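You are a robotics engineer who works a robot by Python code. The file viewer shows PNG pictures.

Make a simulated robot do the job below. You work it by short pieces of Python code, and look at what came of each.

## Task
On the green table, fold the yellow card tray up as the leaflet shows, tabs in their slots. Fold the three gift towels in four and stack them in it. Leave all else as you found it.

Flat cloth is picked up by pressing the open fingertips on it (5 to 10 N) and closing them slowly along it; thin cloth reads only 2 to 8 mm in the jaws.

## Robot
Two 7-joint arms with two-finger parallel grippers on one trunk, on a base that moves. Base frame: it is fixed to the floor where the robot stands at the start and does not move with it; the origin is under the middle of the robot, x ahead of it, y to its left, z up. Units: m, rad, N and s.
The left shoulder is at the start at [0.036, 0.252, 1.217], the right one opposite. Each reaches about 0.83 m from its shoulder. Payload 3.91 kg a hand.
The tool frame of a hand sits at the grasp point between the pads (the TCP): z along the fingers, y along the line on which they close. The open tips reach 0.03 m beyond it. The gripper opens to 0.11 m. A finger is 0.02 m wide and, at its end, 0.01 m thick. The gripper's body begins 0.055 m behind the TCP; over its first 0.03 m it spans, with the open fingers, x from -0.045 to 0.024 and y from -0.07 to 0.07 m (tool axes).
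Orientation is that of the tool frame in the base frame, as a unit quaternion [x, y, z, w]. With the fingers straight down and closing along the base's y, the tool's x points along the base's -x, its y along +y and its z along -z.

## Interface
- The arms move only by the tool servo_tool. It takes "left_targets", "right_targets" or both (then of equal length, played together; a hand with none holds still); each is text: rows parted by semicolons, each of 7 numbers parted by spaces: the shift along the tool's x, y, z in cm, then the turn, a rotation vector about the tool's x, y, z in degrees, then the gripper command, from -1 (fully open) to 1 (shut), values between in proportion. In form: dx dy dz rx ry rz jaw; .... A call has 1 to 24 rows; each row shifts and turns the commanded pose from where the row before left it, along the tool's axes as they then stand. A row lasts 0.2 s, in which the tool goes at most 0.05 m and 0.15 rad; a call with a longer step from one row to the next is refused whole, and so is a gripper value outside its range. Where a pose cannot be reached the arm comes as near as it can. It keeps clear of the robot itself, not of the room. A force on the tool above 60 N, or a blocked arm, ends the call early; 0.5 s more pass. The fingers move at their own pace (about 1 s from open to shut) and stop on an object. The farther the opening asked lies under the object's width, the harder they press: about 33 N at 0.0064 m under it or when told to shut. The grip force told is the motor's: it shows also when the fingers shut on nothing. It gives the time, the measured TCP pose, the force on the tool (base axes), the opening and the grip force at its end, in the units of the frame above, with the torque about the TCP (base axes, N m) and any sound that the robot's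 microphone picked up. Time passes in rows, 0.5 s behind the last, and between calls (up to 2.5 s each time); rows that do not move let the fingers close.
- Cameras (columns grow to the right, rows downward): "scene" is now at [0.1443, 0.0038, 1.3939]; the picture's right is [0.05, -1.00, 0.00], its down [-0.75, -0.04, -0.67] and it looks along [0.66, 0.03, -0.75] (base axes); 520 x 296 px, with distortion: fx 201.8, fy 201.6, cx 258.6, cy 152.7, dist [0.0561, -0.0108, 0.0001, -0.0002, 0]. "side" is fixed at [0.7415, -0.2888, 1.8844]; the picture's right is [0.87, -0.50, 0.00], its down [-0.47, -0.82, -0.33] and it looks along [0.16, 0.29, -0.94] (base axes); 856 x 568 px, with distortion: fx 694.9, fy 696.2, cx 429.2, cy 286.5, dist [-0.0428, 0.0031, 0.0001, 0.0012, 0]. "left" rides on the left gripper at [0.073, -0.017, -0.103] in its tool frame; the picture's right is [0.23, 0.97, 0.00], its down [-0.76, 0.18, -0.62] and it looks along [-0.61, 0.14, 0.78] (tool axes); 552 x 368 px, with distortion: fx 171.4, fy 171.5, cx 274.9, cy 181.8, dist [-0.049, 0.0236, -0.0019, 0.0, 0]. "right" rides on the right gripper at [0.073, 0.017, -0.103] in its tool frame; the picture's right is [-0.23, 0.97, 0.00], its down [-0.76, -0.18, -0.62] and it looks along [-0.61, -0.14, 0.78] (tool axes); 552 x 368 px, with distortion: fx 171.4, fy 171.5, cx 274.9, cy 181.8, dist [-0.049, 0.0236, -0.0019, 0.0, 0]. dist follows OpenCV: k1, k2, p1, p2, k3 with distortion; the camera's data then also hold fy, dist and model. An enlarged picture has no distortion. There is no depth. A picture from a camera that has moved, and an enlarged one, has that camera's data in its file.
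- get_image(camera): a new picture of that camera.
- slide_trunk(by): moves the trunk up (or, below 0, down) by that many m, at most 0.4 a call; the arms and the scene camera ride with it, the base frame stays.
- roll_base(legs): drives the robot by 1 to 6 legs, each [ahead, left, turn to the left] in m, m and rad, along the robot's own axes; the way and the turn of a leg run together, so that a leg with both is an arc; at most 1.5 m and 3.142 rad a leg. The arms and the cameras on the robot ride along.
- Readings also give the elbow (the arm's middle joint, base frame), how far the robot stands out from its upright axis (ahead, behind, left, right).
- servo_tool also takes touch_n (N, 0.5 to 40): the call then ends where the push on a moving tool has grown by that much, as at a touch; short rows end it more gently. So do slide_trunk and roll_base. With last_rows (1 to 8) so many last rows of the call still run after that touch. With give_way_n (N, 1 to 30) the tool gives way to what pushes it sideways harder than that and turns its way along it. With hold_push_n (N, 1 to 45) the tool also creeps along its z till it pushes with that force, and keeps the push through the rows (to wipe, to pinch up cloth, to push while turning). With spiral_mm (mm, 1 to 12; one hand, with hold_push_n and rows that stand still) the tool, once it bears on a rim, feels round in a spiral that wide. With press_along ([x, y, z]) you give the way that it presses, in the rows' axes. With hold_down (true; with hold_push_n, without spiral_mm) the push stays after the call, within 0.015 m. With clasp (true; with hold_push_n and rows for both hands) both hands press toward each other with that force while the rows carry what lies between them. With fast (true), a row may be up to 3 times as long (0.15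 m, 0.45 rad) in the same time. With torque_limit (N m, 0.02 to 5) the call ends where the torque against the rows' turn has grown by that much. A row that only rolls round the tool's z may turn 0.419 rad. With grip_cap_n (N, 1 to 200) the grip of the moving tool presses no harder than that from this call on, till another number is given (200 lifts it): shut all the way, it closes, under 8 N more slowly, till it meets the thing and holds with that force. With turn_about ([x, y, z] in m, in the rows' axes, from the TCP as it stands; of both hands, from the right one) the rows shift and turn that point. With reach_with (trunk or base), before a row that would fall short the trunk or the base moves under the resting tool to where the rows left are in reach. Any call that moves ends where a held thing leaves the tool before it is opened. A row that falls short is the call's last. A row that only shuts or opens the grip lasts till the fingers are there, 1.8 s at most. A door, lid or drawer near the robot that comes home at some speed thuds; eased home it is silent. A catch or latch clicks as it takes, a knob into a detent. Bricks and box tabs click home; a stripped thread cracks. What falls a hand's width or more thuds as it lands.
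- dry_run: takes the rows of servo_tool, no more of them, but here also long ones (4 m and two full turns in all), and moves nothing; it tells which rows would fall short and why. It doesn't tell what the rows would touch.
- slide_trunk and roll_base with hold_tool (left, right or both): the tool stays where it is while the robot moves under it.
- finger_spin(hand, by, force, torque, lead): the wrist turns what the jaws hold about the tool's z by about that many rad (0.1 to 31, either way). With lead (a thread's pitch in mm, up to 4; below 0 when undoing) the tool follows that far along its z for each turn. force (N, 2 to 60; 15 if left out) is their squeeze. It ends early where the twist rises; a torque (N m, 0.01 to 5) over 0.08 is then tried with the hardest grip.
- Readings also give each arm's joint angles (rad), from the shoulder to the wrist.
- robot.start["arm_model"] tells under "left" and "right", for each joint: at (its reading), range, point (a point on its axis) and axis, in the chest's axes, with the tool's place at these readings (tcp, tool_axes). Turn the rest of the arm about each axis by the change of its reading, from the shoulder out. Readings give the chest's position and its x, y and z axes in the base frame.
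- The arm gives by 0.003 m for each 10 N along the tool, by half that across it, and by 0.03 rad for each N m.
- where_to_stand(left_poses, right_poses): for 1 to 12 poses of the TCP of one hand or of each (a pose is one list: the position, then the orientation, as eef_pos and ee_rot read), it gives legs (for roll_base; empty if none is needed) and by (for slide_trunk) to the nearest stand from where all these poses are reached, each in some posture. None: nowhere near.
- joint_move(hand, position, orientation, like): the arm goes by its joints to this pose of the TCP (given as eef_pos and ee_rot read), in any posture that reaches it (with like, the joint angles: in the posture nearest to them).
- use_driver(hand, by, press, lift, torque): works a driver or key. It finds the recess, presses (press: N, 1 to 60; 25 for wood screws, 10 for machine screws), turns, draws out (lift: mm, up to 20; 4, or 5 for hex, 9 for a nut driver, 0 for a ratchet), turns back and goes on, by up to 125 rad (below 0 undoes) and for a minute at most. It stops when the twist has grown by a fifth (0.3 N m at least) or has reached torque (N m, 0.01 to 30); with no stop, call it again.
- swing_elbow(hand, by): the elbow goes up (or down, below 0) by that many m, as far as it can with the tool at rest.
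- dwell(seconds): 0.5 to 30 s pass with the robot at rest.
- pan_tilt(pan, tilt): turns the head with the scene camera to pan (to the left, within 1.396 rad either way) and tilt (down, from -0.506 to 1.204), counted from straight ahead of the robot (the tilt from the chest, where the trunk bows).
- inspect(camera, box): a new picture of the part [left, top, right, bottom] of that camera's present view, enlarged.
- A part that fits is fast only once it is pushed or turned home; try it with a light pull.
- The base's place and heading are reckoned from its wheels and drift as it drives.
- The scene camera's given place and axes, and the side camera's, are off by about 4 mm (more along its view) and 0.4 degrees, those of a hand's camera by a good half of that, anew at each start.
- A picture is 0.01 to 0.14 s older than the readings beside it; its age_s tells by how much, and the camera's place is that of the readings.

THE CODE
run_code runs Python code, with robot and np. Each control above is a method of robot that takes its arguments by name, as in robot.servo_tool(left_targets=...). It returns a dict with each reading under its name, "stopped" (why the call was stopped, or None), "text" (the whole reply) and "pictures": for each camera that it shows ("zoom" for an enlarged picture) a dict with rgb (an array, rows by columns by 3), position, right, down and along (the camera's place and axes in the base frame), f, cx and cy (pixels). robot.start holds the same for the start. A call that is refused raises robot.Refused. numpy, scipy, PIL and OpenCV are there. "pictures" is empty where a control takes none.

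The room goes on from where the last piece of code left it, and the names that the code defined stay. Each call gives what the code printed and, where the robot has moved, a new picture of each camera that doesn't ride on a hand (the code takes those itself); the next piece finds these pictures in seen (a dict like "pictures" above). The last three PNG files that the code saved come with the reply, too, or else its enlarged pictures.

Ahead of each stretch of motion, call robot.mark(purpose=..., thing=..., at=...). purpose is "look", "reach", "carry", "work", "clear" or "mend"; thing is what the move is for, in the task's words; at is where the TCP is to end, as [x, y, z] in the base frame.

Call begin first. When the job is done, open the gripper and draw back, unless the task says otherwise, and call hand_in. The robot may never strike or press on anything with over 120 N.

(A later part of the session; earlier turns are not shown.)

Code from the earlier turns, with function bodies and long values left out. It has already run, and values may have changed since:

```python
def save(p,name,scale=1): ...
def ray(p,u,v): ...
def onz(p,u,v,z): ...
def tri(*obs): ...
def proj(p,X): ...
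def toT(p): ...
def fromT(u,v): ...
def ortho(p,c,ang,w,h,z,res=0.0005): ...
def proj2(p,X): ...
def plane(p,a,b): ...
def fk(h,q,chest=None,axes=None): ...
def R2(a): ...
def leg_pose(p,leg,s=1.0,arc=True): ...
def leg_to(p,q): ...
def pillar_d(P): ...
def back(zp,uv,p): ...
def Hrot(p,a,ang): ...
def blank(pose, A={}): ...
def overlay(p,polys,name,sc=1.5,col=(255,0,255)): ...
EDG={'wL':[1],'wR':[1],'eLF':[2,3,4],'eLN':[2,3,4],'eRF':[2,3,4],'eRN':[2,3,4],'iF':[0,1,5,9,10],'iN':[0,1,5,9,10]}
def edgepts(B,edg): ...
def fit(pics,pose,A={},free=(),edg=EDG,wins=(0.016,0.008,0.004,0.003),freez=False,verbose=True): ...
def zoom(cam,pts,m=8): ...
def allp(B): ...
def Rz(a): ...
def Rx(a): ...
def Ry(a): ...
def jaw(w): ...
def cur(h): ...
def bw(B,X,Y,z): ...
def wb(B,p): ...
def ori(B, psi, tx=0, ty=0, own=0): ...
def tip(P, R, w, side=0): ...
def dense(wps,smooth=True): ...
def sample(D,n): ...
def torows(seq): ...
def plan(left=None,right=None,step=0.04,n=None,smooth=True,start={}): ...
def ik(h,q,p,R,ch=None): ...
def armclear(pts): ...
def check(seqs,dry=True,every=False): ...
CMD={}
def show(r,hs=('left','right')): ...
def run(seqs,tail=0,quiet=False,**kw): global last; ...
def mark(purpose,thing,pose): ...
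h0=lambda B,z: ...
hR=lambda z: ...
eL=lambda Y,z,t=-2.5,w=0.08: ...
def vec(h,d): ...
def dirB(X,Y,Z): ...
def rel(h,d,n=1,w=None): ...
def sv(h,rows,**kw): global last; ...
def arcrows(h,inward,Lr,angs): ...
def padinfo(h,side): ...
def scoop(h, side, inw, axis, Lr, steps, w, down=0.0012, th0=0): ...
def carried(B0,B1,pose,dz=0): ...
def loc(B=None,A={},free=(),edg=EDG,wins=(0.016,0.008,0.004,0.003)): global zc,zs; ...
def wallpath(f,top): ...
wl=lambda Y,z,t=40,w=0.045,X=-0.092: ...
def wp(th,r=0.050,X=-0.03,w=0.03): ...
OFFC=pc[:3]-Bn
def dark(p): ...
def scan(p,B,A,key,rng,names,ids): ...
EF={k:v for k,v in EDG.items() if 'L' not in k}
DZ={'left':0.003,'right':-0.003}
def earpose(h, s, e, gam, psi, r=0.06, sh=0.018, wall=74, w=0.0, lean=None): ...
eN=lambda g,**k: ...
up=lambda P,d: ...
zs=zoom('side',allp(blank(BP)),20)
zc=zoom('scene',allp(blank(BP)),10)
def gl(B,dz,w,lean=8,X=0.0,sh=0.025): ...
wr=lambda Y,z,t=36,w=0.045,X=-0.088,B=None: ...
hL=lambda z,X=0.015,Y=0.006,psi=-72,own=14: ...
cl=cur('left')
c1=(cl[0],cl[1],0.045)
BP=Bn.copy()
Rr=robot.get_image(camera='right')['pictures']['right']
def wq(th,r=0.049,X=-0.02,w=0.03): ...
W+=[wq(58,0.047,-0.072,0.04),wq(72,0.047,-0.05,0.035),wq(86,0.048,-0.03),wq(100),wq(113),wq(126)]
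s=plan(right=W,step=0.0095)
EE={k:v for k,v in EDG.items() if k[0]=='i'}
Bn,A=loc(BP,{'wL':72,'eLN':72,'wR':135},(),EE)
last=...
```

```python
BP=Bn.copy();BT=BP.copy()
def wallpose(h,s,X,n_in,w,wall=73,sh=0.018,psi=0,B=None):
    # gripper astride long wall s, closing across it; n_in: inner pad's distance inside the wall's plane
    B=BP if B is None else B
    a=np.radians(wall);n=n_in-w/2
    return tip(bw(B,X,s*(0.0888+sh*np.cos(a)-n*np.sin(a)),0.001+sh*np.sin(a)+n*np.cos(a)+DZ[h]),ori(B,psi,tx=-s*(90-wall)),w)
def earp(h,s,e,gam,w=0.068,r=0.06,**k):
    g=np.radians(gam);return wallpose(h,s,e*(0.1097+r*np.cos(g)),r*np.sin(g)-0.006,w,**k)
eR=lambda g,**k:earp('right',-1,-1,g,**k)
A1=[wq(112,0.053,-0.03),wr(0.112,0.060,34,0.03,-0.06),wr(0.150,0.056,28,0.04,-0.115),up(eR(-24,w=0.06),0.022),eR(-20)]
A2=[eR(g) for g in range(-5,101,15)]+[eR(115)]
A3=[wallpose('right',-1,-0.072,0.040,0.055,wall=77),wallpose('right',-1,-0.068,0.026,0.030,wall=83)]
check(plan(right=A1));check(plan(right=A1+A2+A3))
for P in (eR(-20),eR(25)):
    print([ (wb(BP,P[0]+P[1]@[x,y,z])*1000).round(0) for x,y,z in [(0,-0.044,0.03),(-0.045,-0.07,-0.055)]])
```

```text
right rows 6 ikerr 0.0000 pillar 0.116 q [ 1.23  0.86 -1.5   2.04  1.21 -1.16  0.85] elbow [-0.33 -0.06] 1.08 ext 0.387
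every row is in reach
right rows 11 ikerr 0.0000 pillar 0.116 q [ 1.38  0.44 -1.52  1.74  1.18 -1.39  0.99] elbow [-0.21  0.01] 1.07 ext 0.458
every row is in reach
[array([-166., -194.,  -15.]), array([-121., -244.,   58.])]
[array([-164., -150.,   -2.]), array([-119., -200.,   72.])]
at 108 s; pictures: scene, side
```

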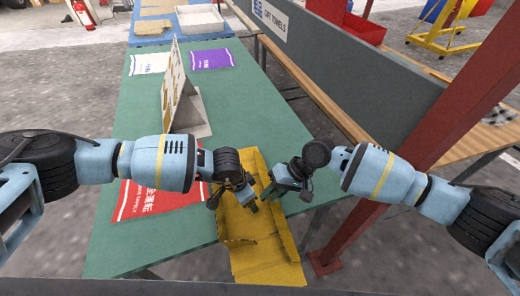

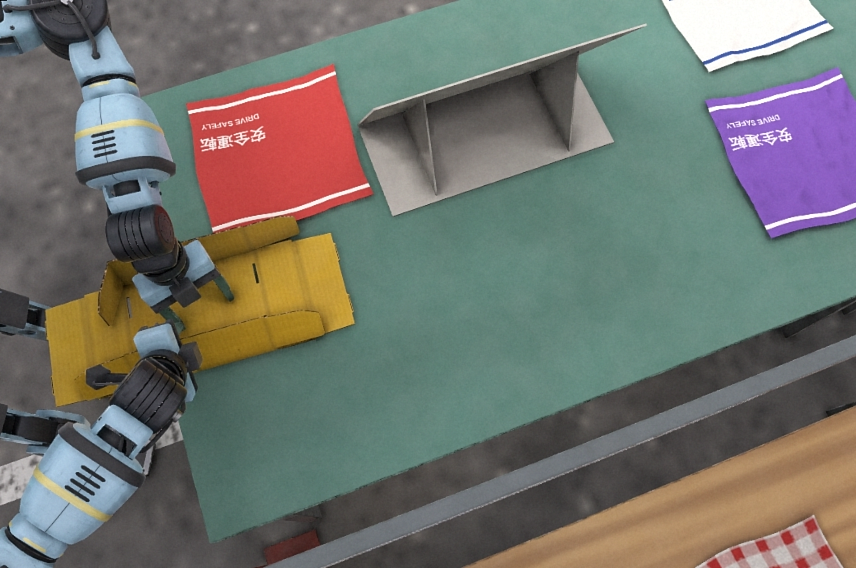

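```python
mark('reach','yellow card tray',A1[-1])
run(plan(right=A1,step=0.022))
mark('work','yellow card tray',A3[-1])
run(plan(right=A2,step=0.014,start={'right':CMD['right']}))
Rr=robot.get_image(camera='right')['pictures']['right'];overlay(Rr,blank([*BP,0.7985],{'wL':72,'eLN':72,'wR':73,'eRN':130}),'r.png',2)
zs=zoom('side',allp(blank(BP)),20);overlay(zs,blank(BP,{'wL':72,'eLN':72,'wR':73,'eRN':130}),'a.png',1.3)
```

```text
right pos [0.3764, 0.0663, 0.8237] tipB [-166.1 -151.9   -4.9] F [0.1, 0.0, 0.4] Fb [0.1 0. ] T [-0.03, 0.01, 0.0] open 0.0682 0.1 q [ 1.2   0.86 -1.48  2.03  1.21 -1.17  0.84] pillar 0.264
  >> right joints allow a turn about the tool's z of: [2.269, -4.014]
right pos [0.4733, 0.117, 0.8463] tipB [-83.7 -80.1  17.7] F [-0.4, 0.2, 0.4] Fb [-0.4  0.1] T [0.0, 0.02, 0.02] open 0.0682 0.4 q [ 1.3   0.56 -1.44  1.8   1.25 -1.27  0.9 ] pillar 0.178
  >> right joints allow a turn about the tool's z of: [2.618, -3.84]
at 114 s; pictures: scene, side, r.png, a.png
```

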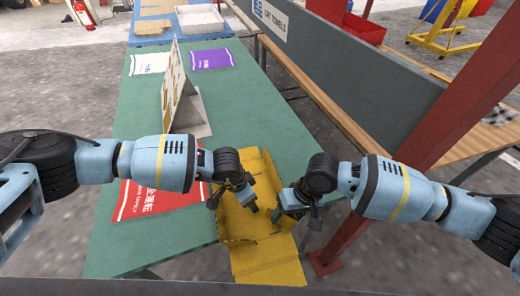

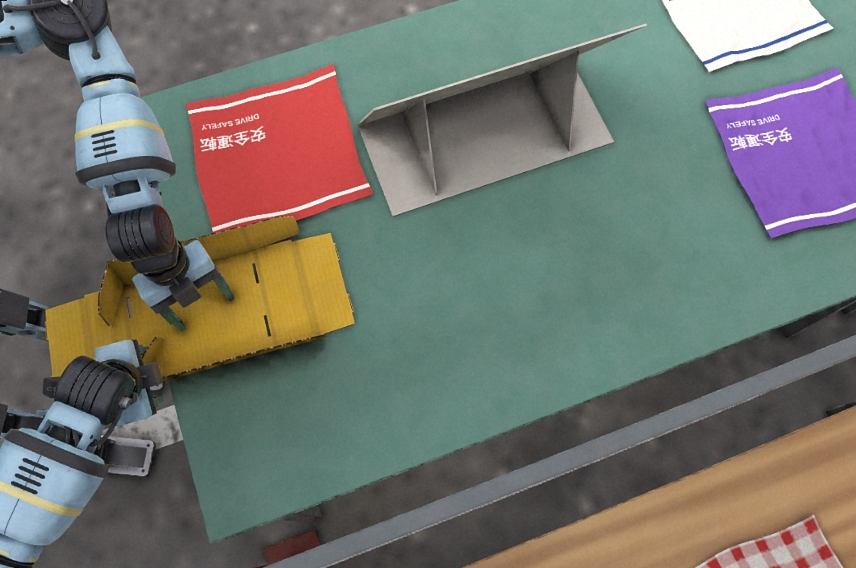

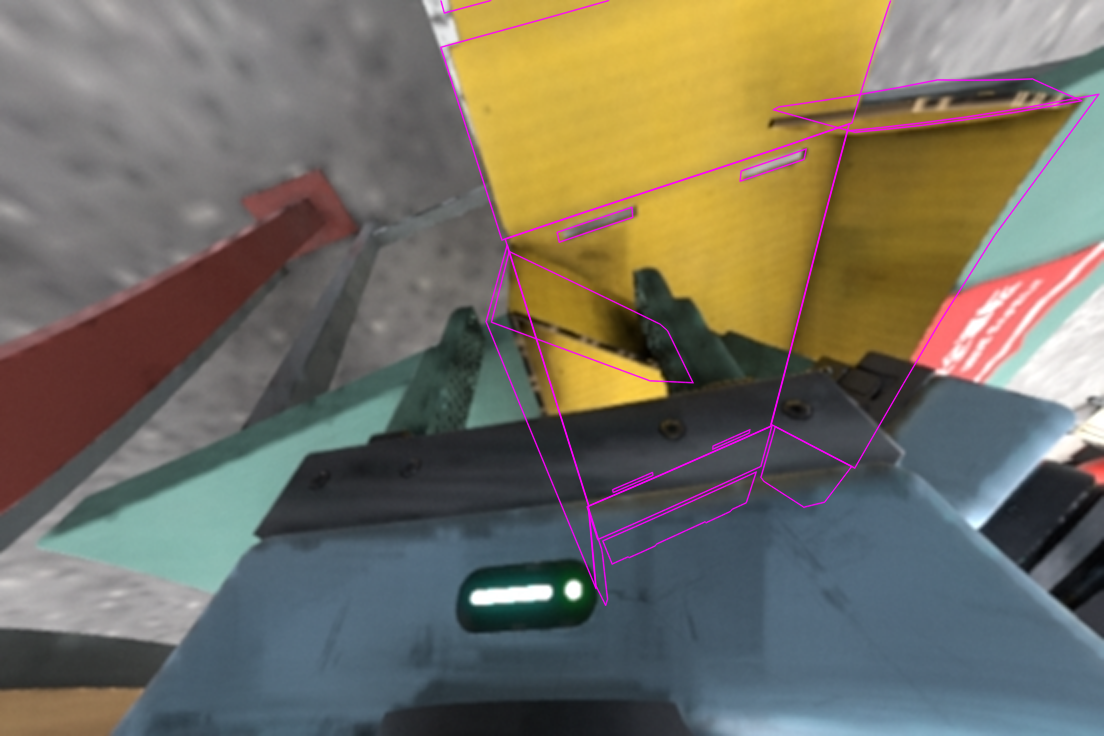

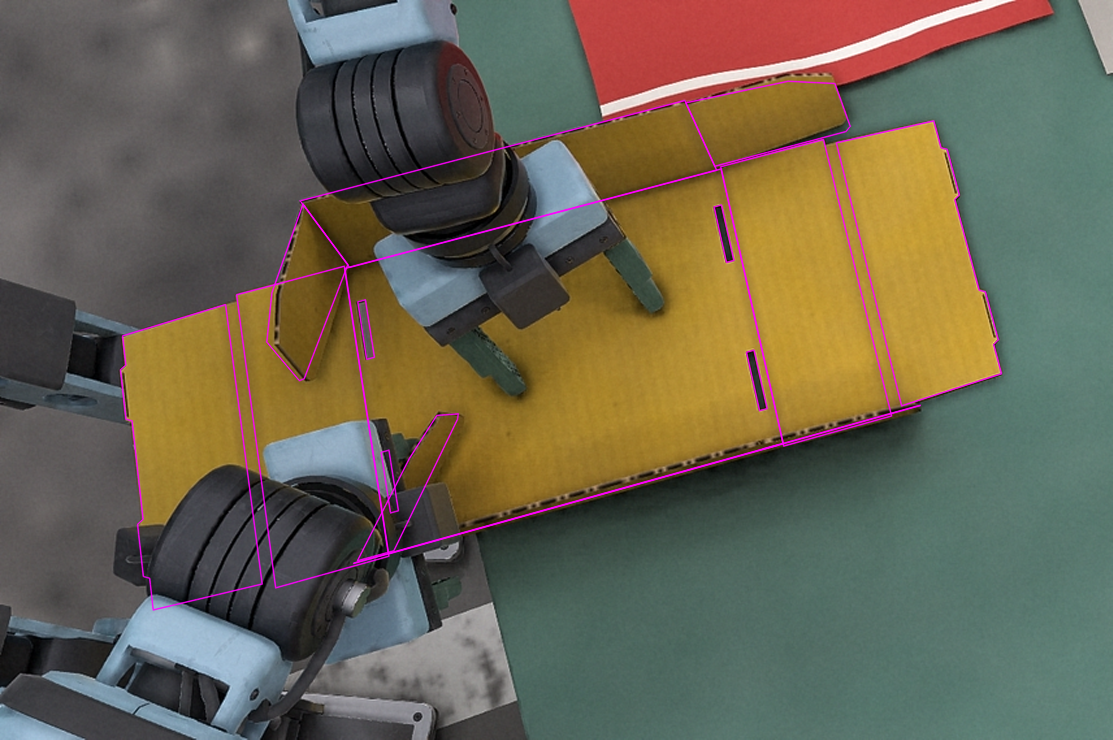

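```python
A3=[wallpose('right',-1,-0.072,0.038,0.048,wall=77),wallpose('right',-1,-0.068,0.018,0.022,wall=83)]
run(plan(right=A3,n=6),tail=3,grip_cap_n=8)
Rr=robot.get_image(camera='right')['pictures']['right'];overlay(Rr,blank([*BP,0.7985],{'wL':72,'eLN':72,'wR':83,'eRN':160}),'r.png',2)
```

```text
right pos [0.489, 0.1138, 0.8462] tipB [-67.9 -84.9  16.4] F [-0.6, 0.4, 0.5] Fb [-0.7  0.2] T [0.0, -0.02, 0.01] open 0.0358 0.5 q [ 1.36  0.45 -1.5   1.74  1.17 -1.4   0.97] pillar 0.155
  >> left_mean force: [0.7, 4.45, 24.48]
  >> right_mean force: [-0.25, 0.36, 0.28]
  >> right joints allow a turn about the tool's z of: [2.618, -4.014]
at 117 s; pictures: scene, side, r.png
```

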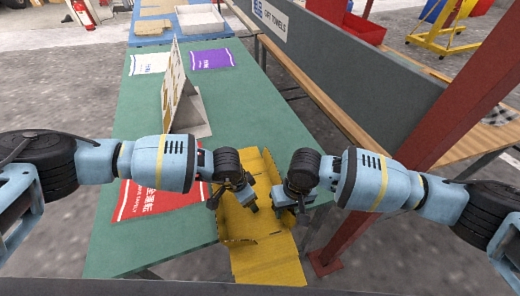

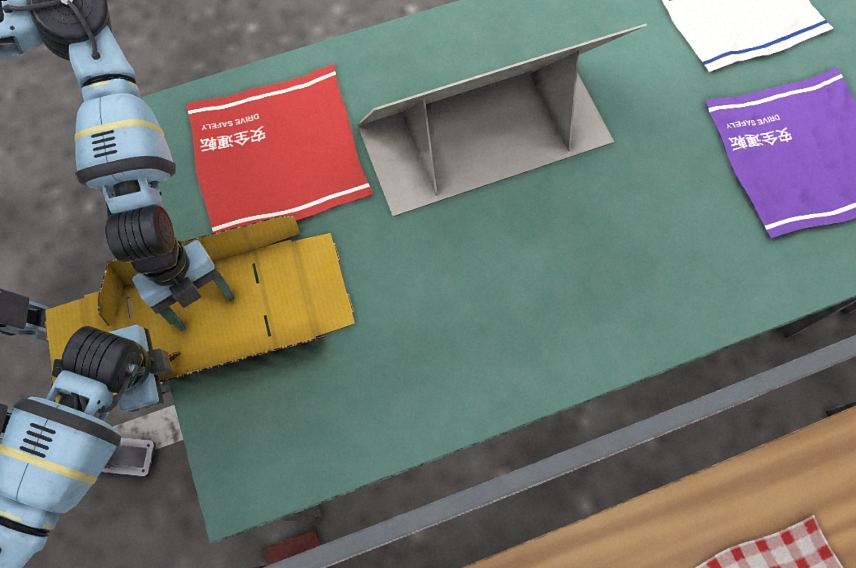

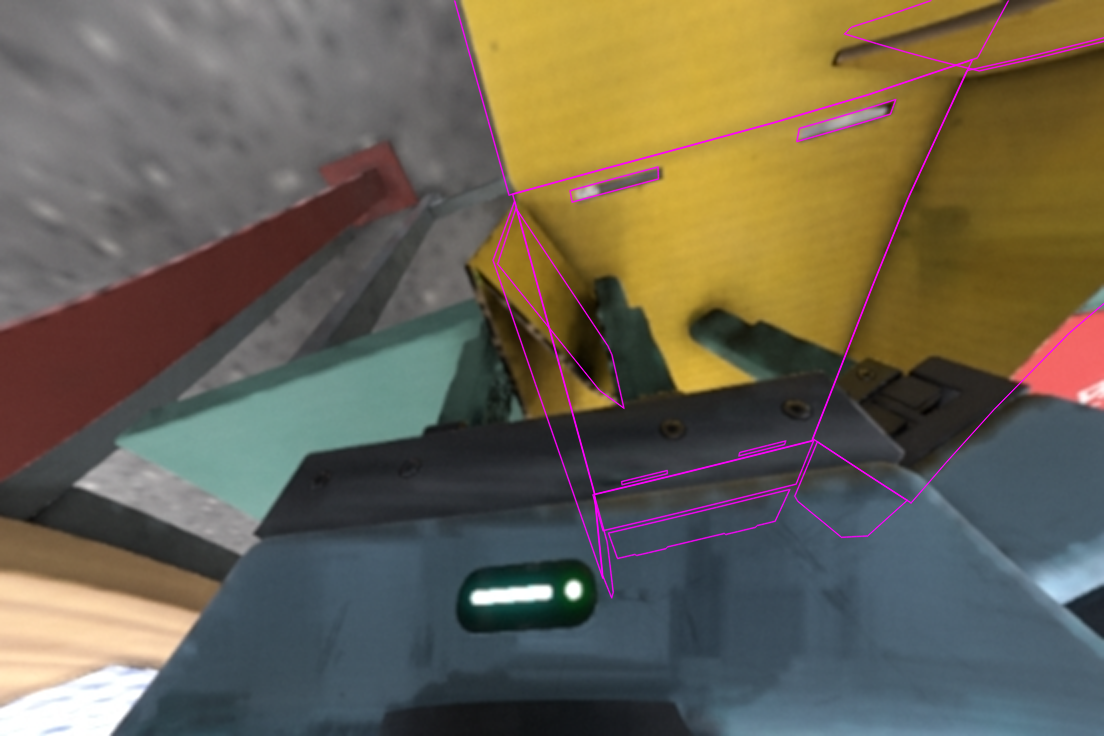

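```python
sv('right',rel('right',[0,0,0],3))
Rr=robot.get_image(camera='right')['pictures']['right'];overlay(Rr,blank([*BP,0.7985],{'wL':72,'eLN':72,'wR':83,'eRN':163}),'r.png',2)
Rw=[wallpose('right',-1,-0.072,0.036,0.05,wall=80),up(earp('right',-1,-1,108,w=0.066,wall=77),0.015),up(earp('right',-1,-1,82,w=0.066,wall=77),0.035),up(earp('right',-1,-1,62,w=0.06,wall=77),0.06)]
mark('clear','yellow card tray',Rw[-1])
run(plan(right=Rw,step=0.016),grip_cap_n=200)
A={'wL':72,'eLN':72,'wR':73,'eRN':80}
zs=zoom('side',allp(blank(BP)),20);overlay(zs,blank(BP,A),'a.png',1.3)
Rr=robot.get_image(camera='right')['pictures']['right'];overlay(Rr,blank([*BP,0.7985],A),'r2.png',2)
```

```text
right pos [0.4893, 0.1143, 0.8459] tipB [-67.7 -84.3  16.1] F [-0.2, 0.1, -0.3] Fb [-0.2  0.1] T [0.02, 0.01, 0.0] open 0.0215 0.4 q [ 1.38  0.45 -1.52  1.74  1.18 -1.39  0.98] pillar 0.152
  >> left_mean force: [0.79, 4.5, 24.63]
  >> right_mean force: [-0.28, -0.2, 0.38]
  >> right joints allow a turn about the tool's z of: [2.618, -4.014]
right pos [0.4178, 0.1223, 0.9074] tipB [-138.8  -90.1   78.2] F [0.3, -0.1, 0.0] Fb [ 0.3 -0. ] T [-0.01, 0.05, 0.0] open 0.06 0.0 q [ 1.38  0.66 -1.43  2.11  1.25 -1.42  1.1 ] pillar 0.190
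  >> right joints allow a turn about the tool's z of: [2.094, -4.189]
at 119 s; pictures: scene, side, r.png, a.png, r2.png
```

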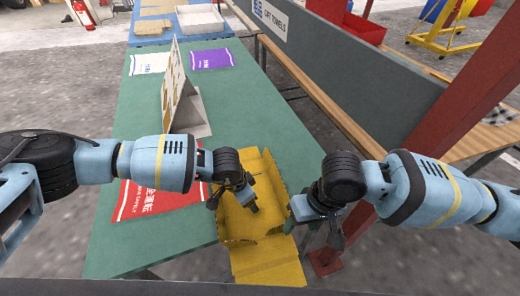

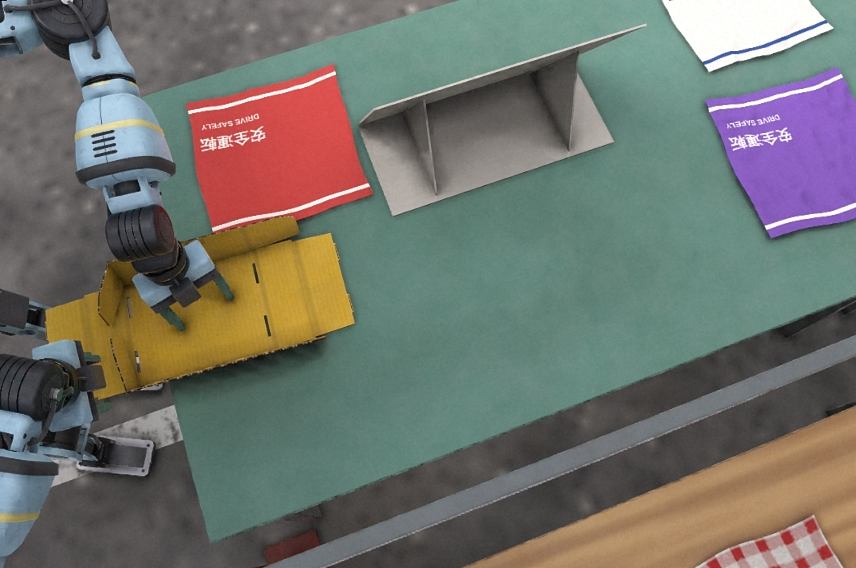

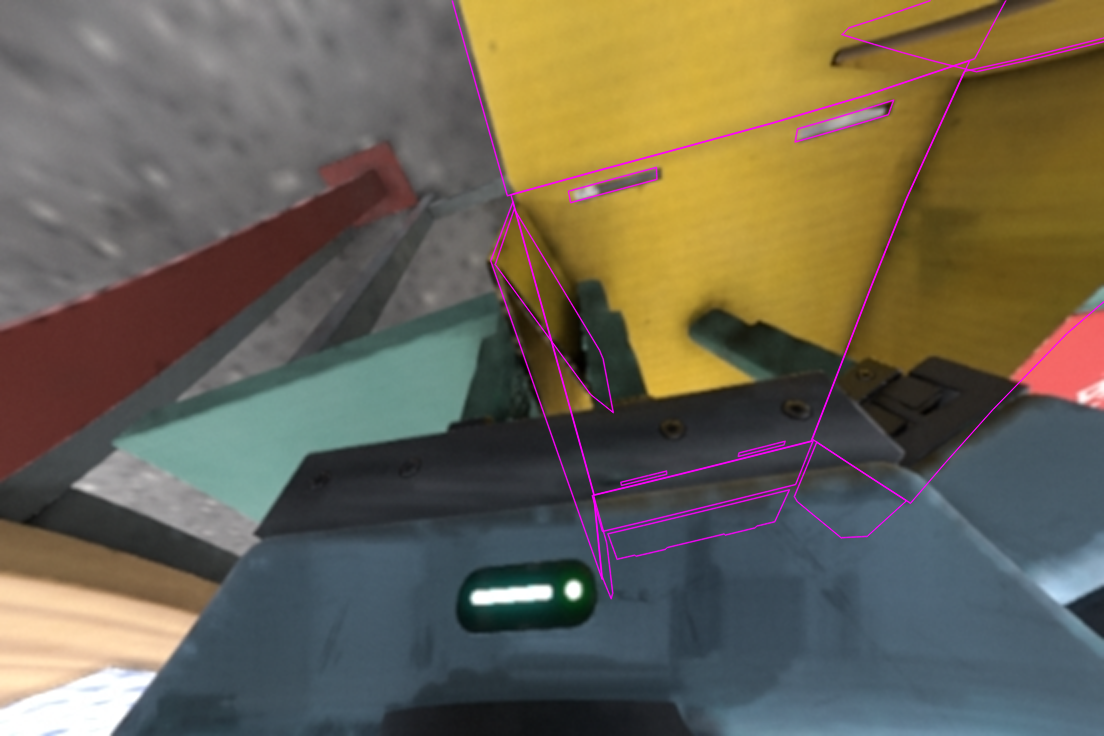

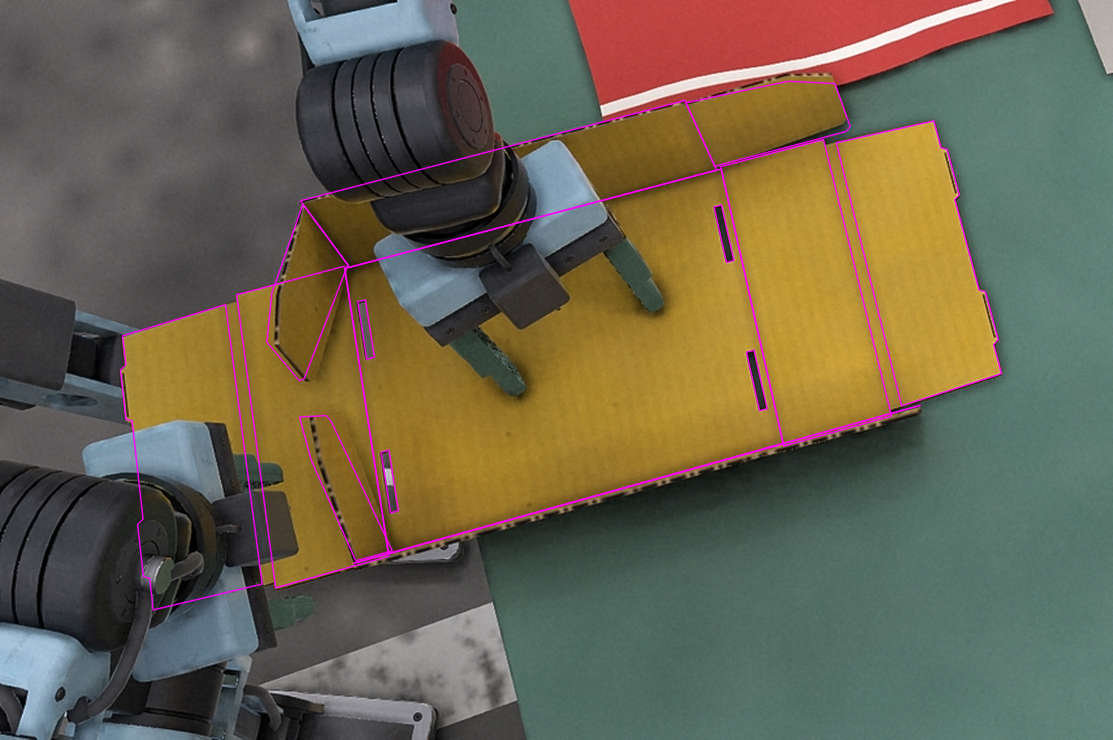

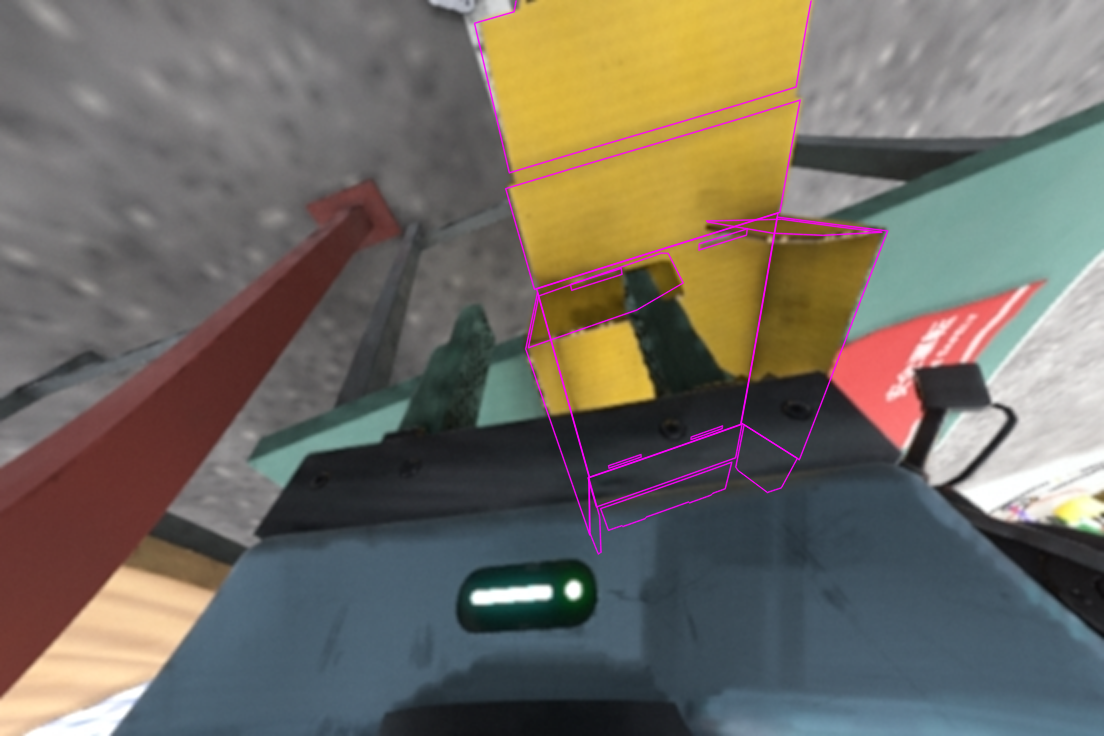

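```python
BT=np.array([*fromT(0.155,0.295),BP[2]])
hL2=lambda B,z,X=0.055,Y=0.004,psi=-70,own=14,w=0.05:tip(bw(B,X,Y,z),ori(B,psi,own=own),w)
check(plan(left=[hL2(BP,0.014),hL2(BT,0.006)]))
def endp(B,X,z,lean,w,off=0.0,Y=0.0):
    # right hand closing along the tray; (X,z): tip of the inner finger, off: 0 = pad's edge, 0.01 = its back
    R=ori(B,90,ty=-lean);P=bw(B,X,Y,z+DZ['right']);return (P-R@np.array([0,-w/2-off,0.03]),R,w)
pre=[endp(BT,-0.235,0.075,20,0.06,0.01,-0.03),endp(BT,-0.262,0.02,33,0.06,0.01),endp(BT,-0.255,-0.012,35,0.06,0.01)]
s=plan(right=pre);check(s)
for P in pre:
    t=P[0];print(toT(t),t[2],toT(t-P[1][:,2]*0.19))
```

```text
left rows 4 ikerr 0.0727 pillar 0.440 q [ 1.64  0.18 -1.84  0.99 -1.57  0.95 -2.98] elbow [0.07 0.6 ] 1.13 ext 0.592
left hand would fall short: row 3, 4 (row 3: joint 7 at its end (1 is at the shoulder); short by 0.01 m and 0.0 rad; another posture of the arm reaches the last pose; with reach_with the robot looks for a place from which the rows are in reach)
right rows 17 ikerr 0.0001 pillar 0.149 q [ 1.29  0.4  -2.17  2.22  0.04 -1.53  0.31] elbow [-0.23  0.03] 1.03 ext 0.338
every row is in reach
[-0.1293  0.2857] 0.8865099728905504 [-0.1941  0.2904]
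[-0.1561  0.3177] 0.8203745556377617 [-0.2593  0.3252]
[-0.1492  0.3172] 0.786631503874628 [-0.2579  0.3251]
at 119 s; pictures: scene, side
```

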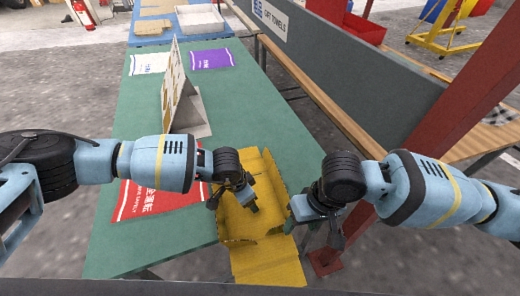

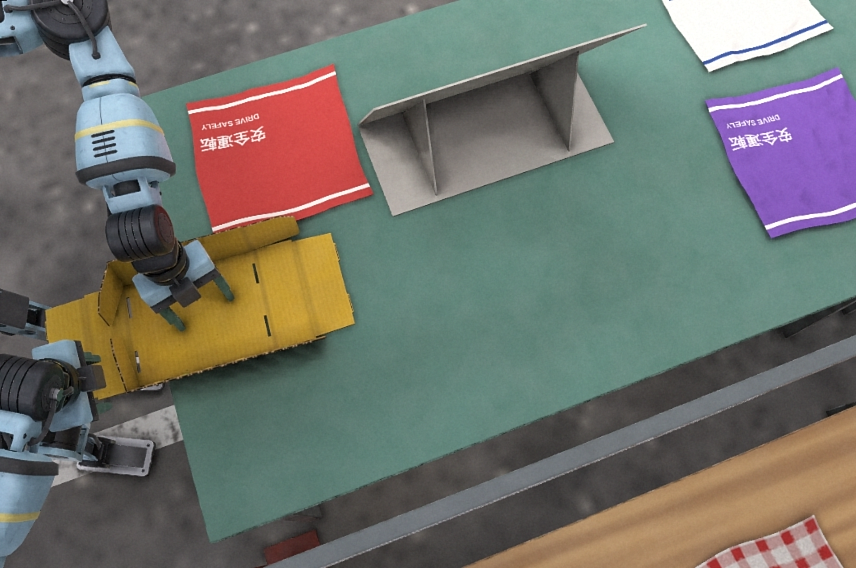

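```python
BT=np.array([*fromT(0.152,0.31),BP[2]])
hL2=lambda B,z,X=0.062,Y=0.002,psi=-46,own=11,w=0.05:tip(bw(B,X,Y,z),ori(B,psi,own=own),w)
check(plan(left=[hL2(BP,0.014),hL2(BT+[0.01,0,0],0.006)]))
pre=[endp(BT,-0.235,0.075,20,0.06,0.01,-0.03),endp(BT,-0.262,0.02,33,0.06,0.01),endp(BT,-0.255,-0.012,35,0.06,0.01)]
check(plan(right=pre))
```

```text
left rows 7 ikerr 0.0001 pillar 0.433 q [ 1.58  0.18 -1.71  0.97 -1.77  1.08 -2.78] elbow [0.07 0.6 ] 1.12 ext 0.595
every row is in reach
right rows 17 ikerr 0.0001 pillar 0.141 q [ 1.3   0.33 -2.2   2.21  0.06 -1.56  0.36] elbow [-0.21  0.05] 1.03 ext 0.341
every row is in reach
at 119 s; pictures: scene, side
```

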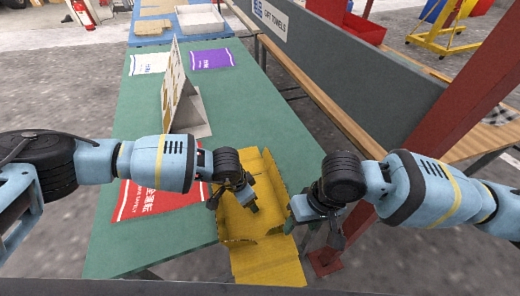

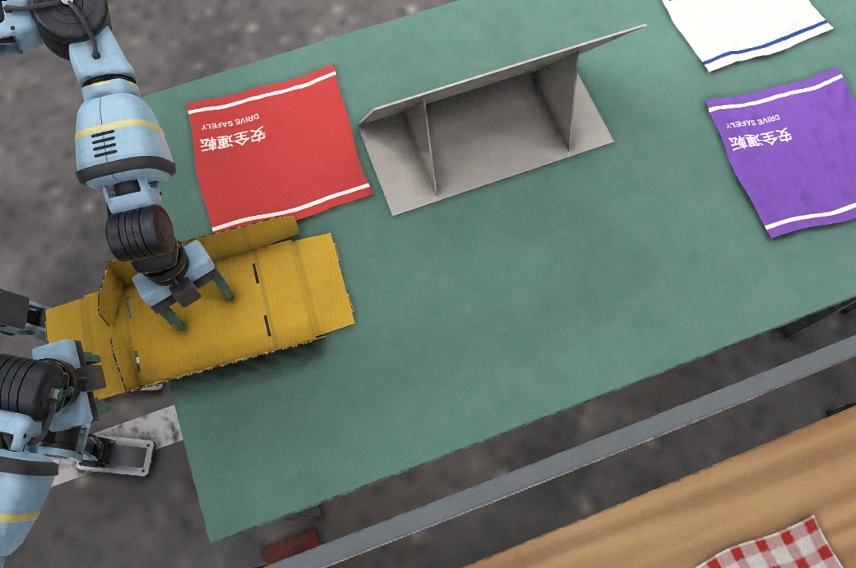

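```python
c=cur('left')
mark('reach','yellow card tray',hL2(BP,0.005))
run(plan(left=[(c[0]+[0,0,0.009],c[1],0.075),hL2(BP,0.015),hL2(BP,0.009)],step=0.03))
sv('left',rel('left',[0,0,0],4),hold_push_n=14,press_along=vec('left',[0,0,-1]),hold_down=True)
c=cur('left');BT2=BP+(BT-BP)*1.1
sr=plan(right=[pre[0]],step=0.038)['right'];n=len(sr)-1
sl=plan(left=[carried(BP,BT2,c,-0.003)],n=n-1,start={'left':(c[0]+[0,0,-0.003],c[1],c[2])})['left']
s={'left':[c]+sl,'right':sr};check(s,dry=False)
mark('carry','yellow card tray',sl[-1])
run(s)
A={'wL':72,'eLN':72,'wR':72,'eRN':83}
Bn,A=loc(BT,A,(),EE,wins=(0.025,0.016,0.008,0.004,0.003));overlay(zs,blank(Bn,A),'a.png',1.3)
```

```text
left pos [0.6311, 0.1776, 0.8348] tipB [59.5  2.6  5.3] F [-4.3, 4.7, 17.6] Fb [-5.3  3.6] T [0.13, 0.26, -0.26] open 0.0502 0.2 q [ 1.59  0.36 -1.78  1.51 -1.96  1.12 -2.38] pillar 0.715
  >> left joints allow a turn about the tool's z of: [0.698, -5.934]
left pos [0.6312, 0.1775, 0.8348] tipB [59.5  2.6  5.3] F [-4.2, 3.3, 13.2] Fb [-4.9  2.2] T [0.09, 0.24, -0.18] open 0.0502 0.0 q [ 1.59  0.36 -1.78  1.51 -1.95  1.12 -2.38] pillar 0.716
  >> left_mean force: [-4.08, 3.61, 14.48]
  >> right_mean force: [0.1, -0.21, 0.23]
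  >> left joints allow a turn about the tool's z of: [0.698, -5.934]
left rows 15 ikerr 0.0002 pillar 0.428 q [ 1.57  0.16 -1.7   0.95 -1.77  1.09 -2.79] elbow [0.06 0.6 ] 1.12 ext 0.597
right rows 15 ikerr 0.0000 pillar 0.138 q [ 1.56  0.47 -1.93  2.4   0.68 -1.52  0.17] elbow [-0.2  0. ] 1.11 ext 0.287
left pos [0.7171, 0.1257, 0.8342] tipB [155.1 -27.8   4.7] F [-4.2, 2.6, 12.9] Fb [-4.7  1.6] T [0.06, 0.26, -0.02] open 0.0502 0.2 q [ 1.57  0.16 -1.7   0.94 -1.77  1.09 -2.79] pillar 0.648
right pos [0.3712, 0.1731, 0.8862] tipB [-185.9  -58.    58. ] F [-0.3, 0.1, 0.2] Fb [-0.3  0. ] T [-0.02, -0.03, 0.0] open 0.06 0.0 q [ 1.56  0.47 -1.92  2.4   0.68 -1.51  0.17] pillar 0.138
  >> left joints allow a turn about the tool's z of: [0.175, -5.934]
  >> right joints allow a turn about the tool's z of: [4.189, -4.014]
n 20 mad mm 0.10 [ 0.6703  0.1213 -0.2185  0.8015] deg -12.52 {}
 table [0.1712 0.2973] -3.3
at 125 s; pictures: scene, side, a.png
```

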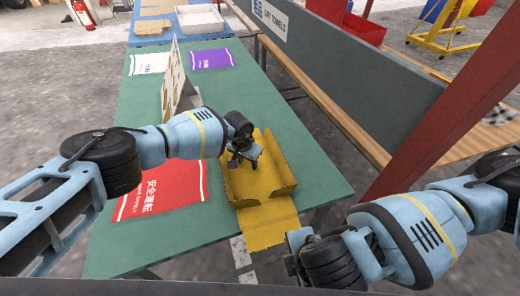

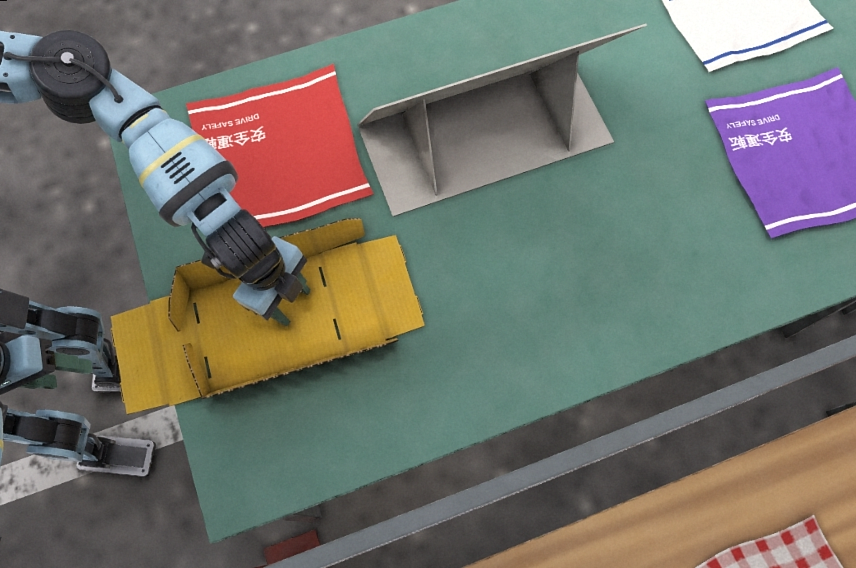

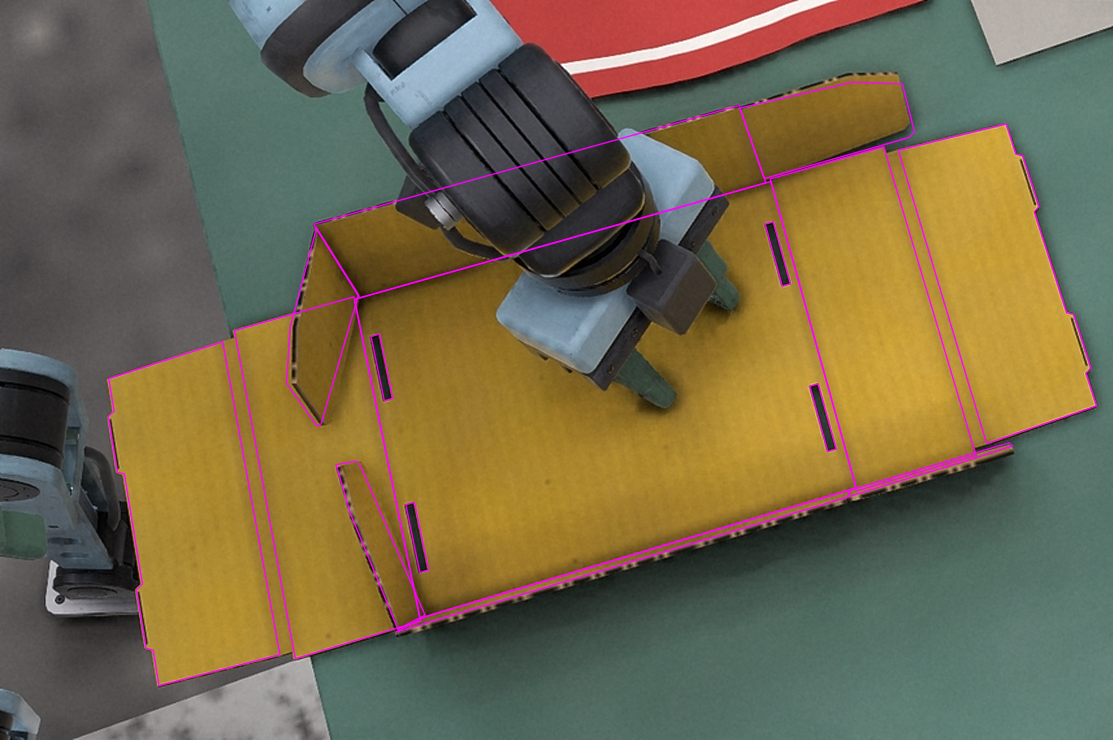

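```python
BP=Bn.copy();pc,_=fit([zc],Bn+OFFC,A,(),EE);print(pc[:3]-Bn)
p,R,_=cur('left')
for n,v in {'tip1':(0,.03,.03),'tip2':(0,-.03,.03),'c1':(-.024,-.07,-.055),'c2':(.024,-.07,-.055),'c3':(.024,-.07,-.10),'cam':(.085,-.03,-.1),'wrist':(0,0,-.19)}.items(): print(n,(wb(BP,p+R@np.array(v))*1000).round(0))
def stage1(B):
    W=[endp(B,-0.236,-0.012,35,0.06,0.01)]
    for o in (12,24,36):
        a=np.radians(o);W.append(endp(B,-0.1135-0.130*np.cos(a)+0.009,0.130*np.sin(a)-0.012,35,0.06,0.01))
    for o in (50,64,78,92):
        a=np.radians(o);W.append(endp(B,-0.1135-0.114*np.cos(a),0.114*np.sin(a),35,0.06,0.01))
    return W
pre=[endp(BP,-0.268,0.025,31,0.06,0.01,-0.01),endp(BP,-0.256,-0.012,35,0.06,0.01)]
check(plan(right=pre));check(plan(right=pre+stage1(BP)))
```

```text
n 7 mad mm 0.00 [ 0.6729  0.1239 -0.2161  0.8015] deg -12.38 {}
[0.0026 0.0025 0.0024]
tip1 [70. 31.  5.]
tip2 [ 27. -10.   5.]
c1 [  3. -43.  93.]
c2 [-29.  -9.  84.]
c3 [-35.  -3. 128.]
cam [-47.  68. 117.]
wrist [ 22.  39. 221.]
right rows 3 ikerr 0.0001 pillar 0.150 q [ 1.33  0.39 -2.17  2.2   0.07 -1.48  0.3 ] elbow [-0.22  0.03] 1.04 ext 0.345
every row is in reach
right rows 9 ikerr 0.0001 pillar 0.123 q [ 1.66  0.37 -1.86  2.09  0.59 -1.34  0.04] elbow [-0.17  0.02] 1.14 ext 0.374
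every row is in reach
at 125 s; pictures: scene, side
```

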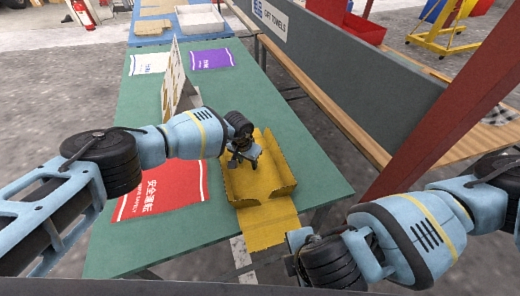

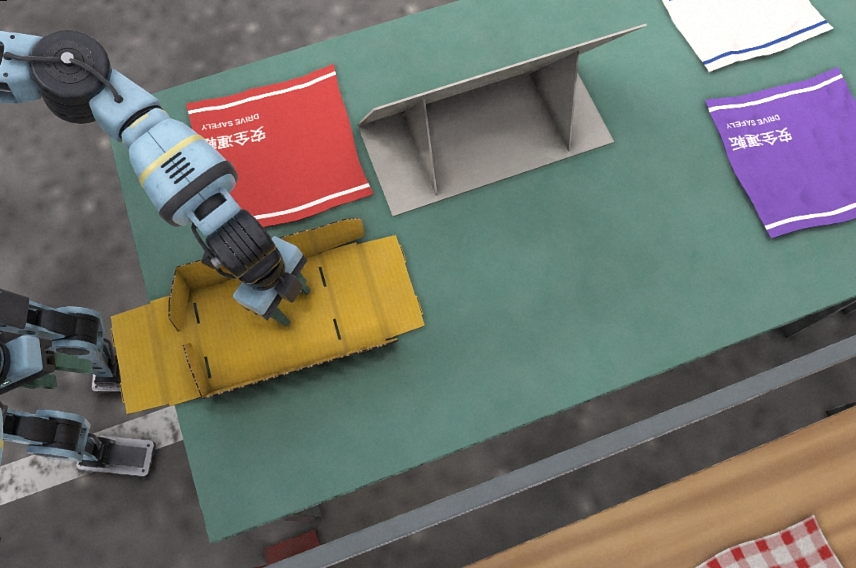

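```python
mark('work','yellow card tray',cur('left'))
sv('left',rel('left',[0,0,0],3),hold_push_n=24,press_along=vec('left',[0,0,-1]),hold_down=True)
mark('reach','yellow card tray',pre[-1])
run(plan(right=pre,step=0.028))
W1=stage1(BP)
mark('work','yellow card tray',W1[-1])
run(plan(right=W1[:5],step=0.011,start={'right':CMD['right']}))
print(last['left_wrist_force'])
A.update(oN=42,iN=18)
EFar={'iF':EDG['iF']}
def look(A,B=None,cams=('side','scene','right')):
    global zs,zc,Rr
    B=BP if B is None else B
    if 'side' in cams: zs=zoom('side',allp(blank(B,A)),20);overlay(zs,blank(B,A),'a.png',1.3)
    if 'scene' in cams: zc=zoom('scene',allp(blank(B,A)),10);overlay(zc,blank(B+OFFC,A),'b.png',2)
    if 'right' in cams: Rr=robot.get_image(camera='right')['pictures']['right'];overlay(Rr,blank([*B,0.7985],A),'r.png',2)
    if 'left' in cams: L=robot.get_image(camera='left')['pictures']['left'];overlay(L,blank([*B,0.805],A),'l.png',2)
look(A,cams=('side','right','left'))
```

```text
left pos [0.717, 0.1258, 0.8339] tipB [48.3 10.5  4.4] F [-4.4, 4.9, 25.9] Fb [-5.4  3.8] T [0.16, 0.4, -0.09] open 0.0502 0.1 q [ 1.57  0.16 -1.7   0.94 -1.77  1.09 -2.79] pillar 0.648
  >> left_mean force: [-3.97, 4.05, 21.23]
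  >> right_mean force: [-0.02, -0.05, -0.06]
  >> left joints allow a turn about the tool's z of: [0.175, -5.934]
right pos [0.3721, 0.1878, 0.7869] tipB [-288.2    0.2  -37.6] F [-0.5, -0.2, -0.5] Fb [-0.4 -0.3] T [0.01, -0.09, 0.04] open 0.06 0.1 q [ 1.34  0.39 -2.17  2.2   0.07 -1.48  0.3 ] pillar 0.166
  >> right joints allow a turn about the tool's z of: [3.84, -3.84]
right pos [0.4395, 0.173, 0.8878] tipB [-219.2    0.4   63.3] F [-2.6, -0.3, 0.2] Fb [-2.5 -0.9] T [0.0, -0.08, 0.0] open 0.0598 0.0 q [ 1.57  0.4  -1.96  2.28  0.41 -1.48  0.18] pillar 0.132
  >> right joints allow a turn about the tool's z of: [4.189, -4.014]
[-1.5, 3.7, 24.2]
at 131 s; pictures: scene, side, a.png, r.png, l.png
```

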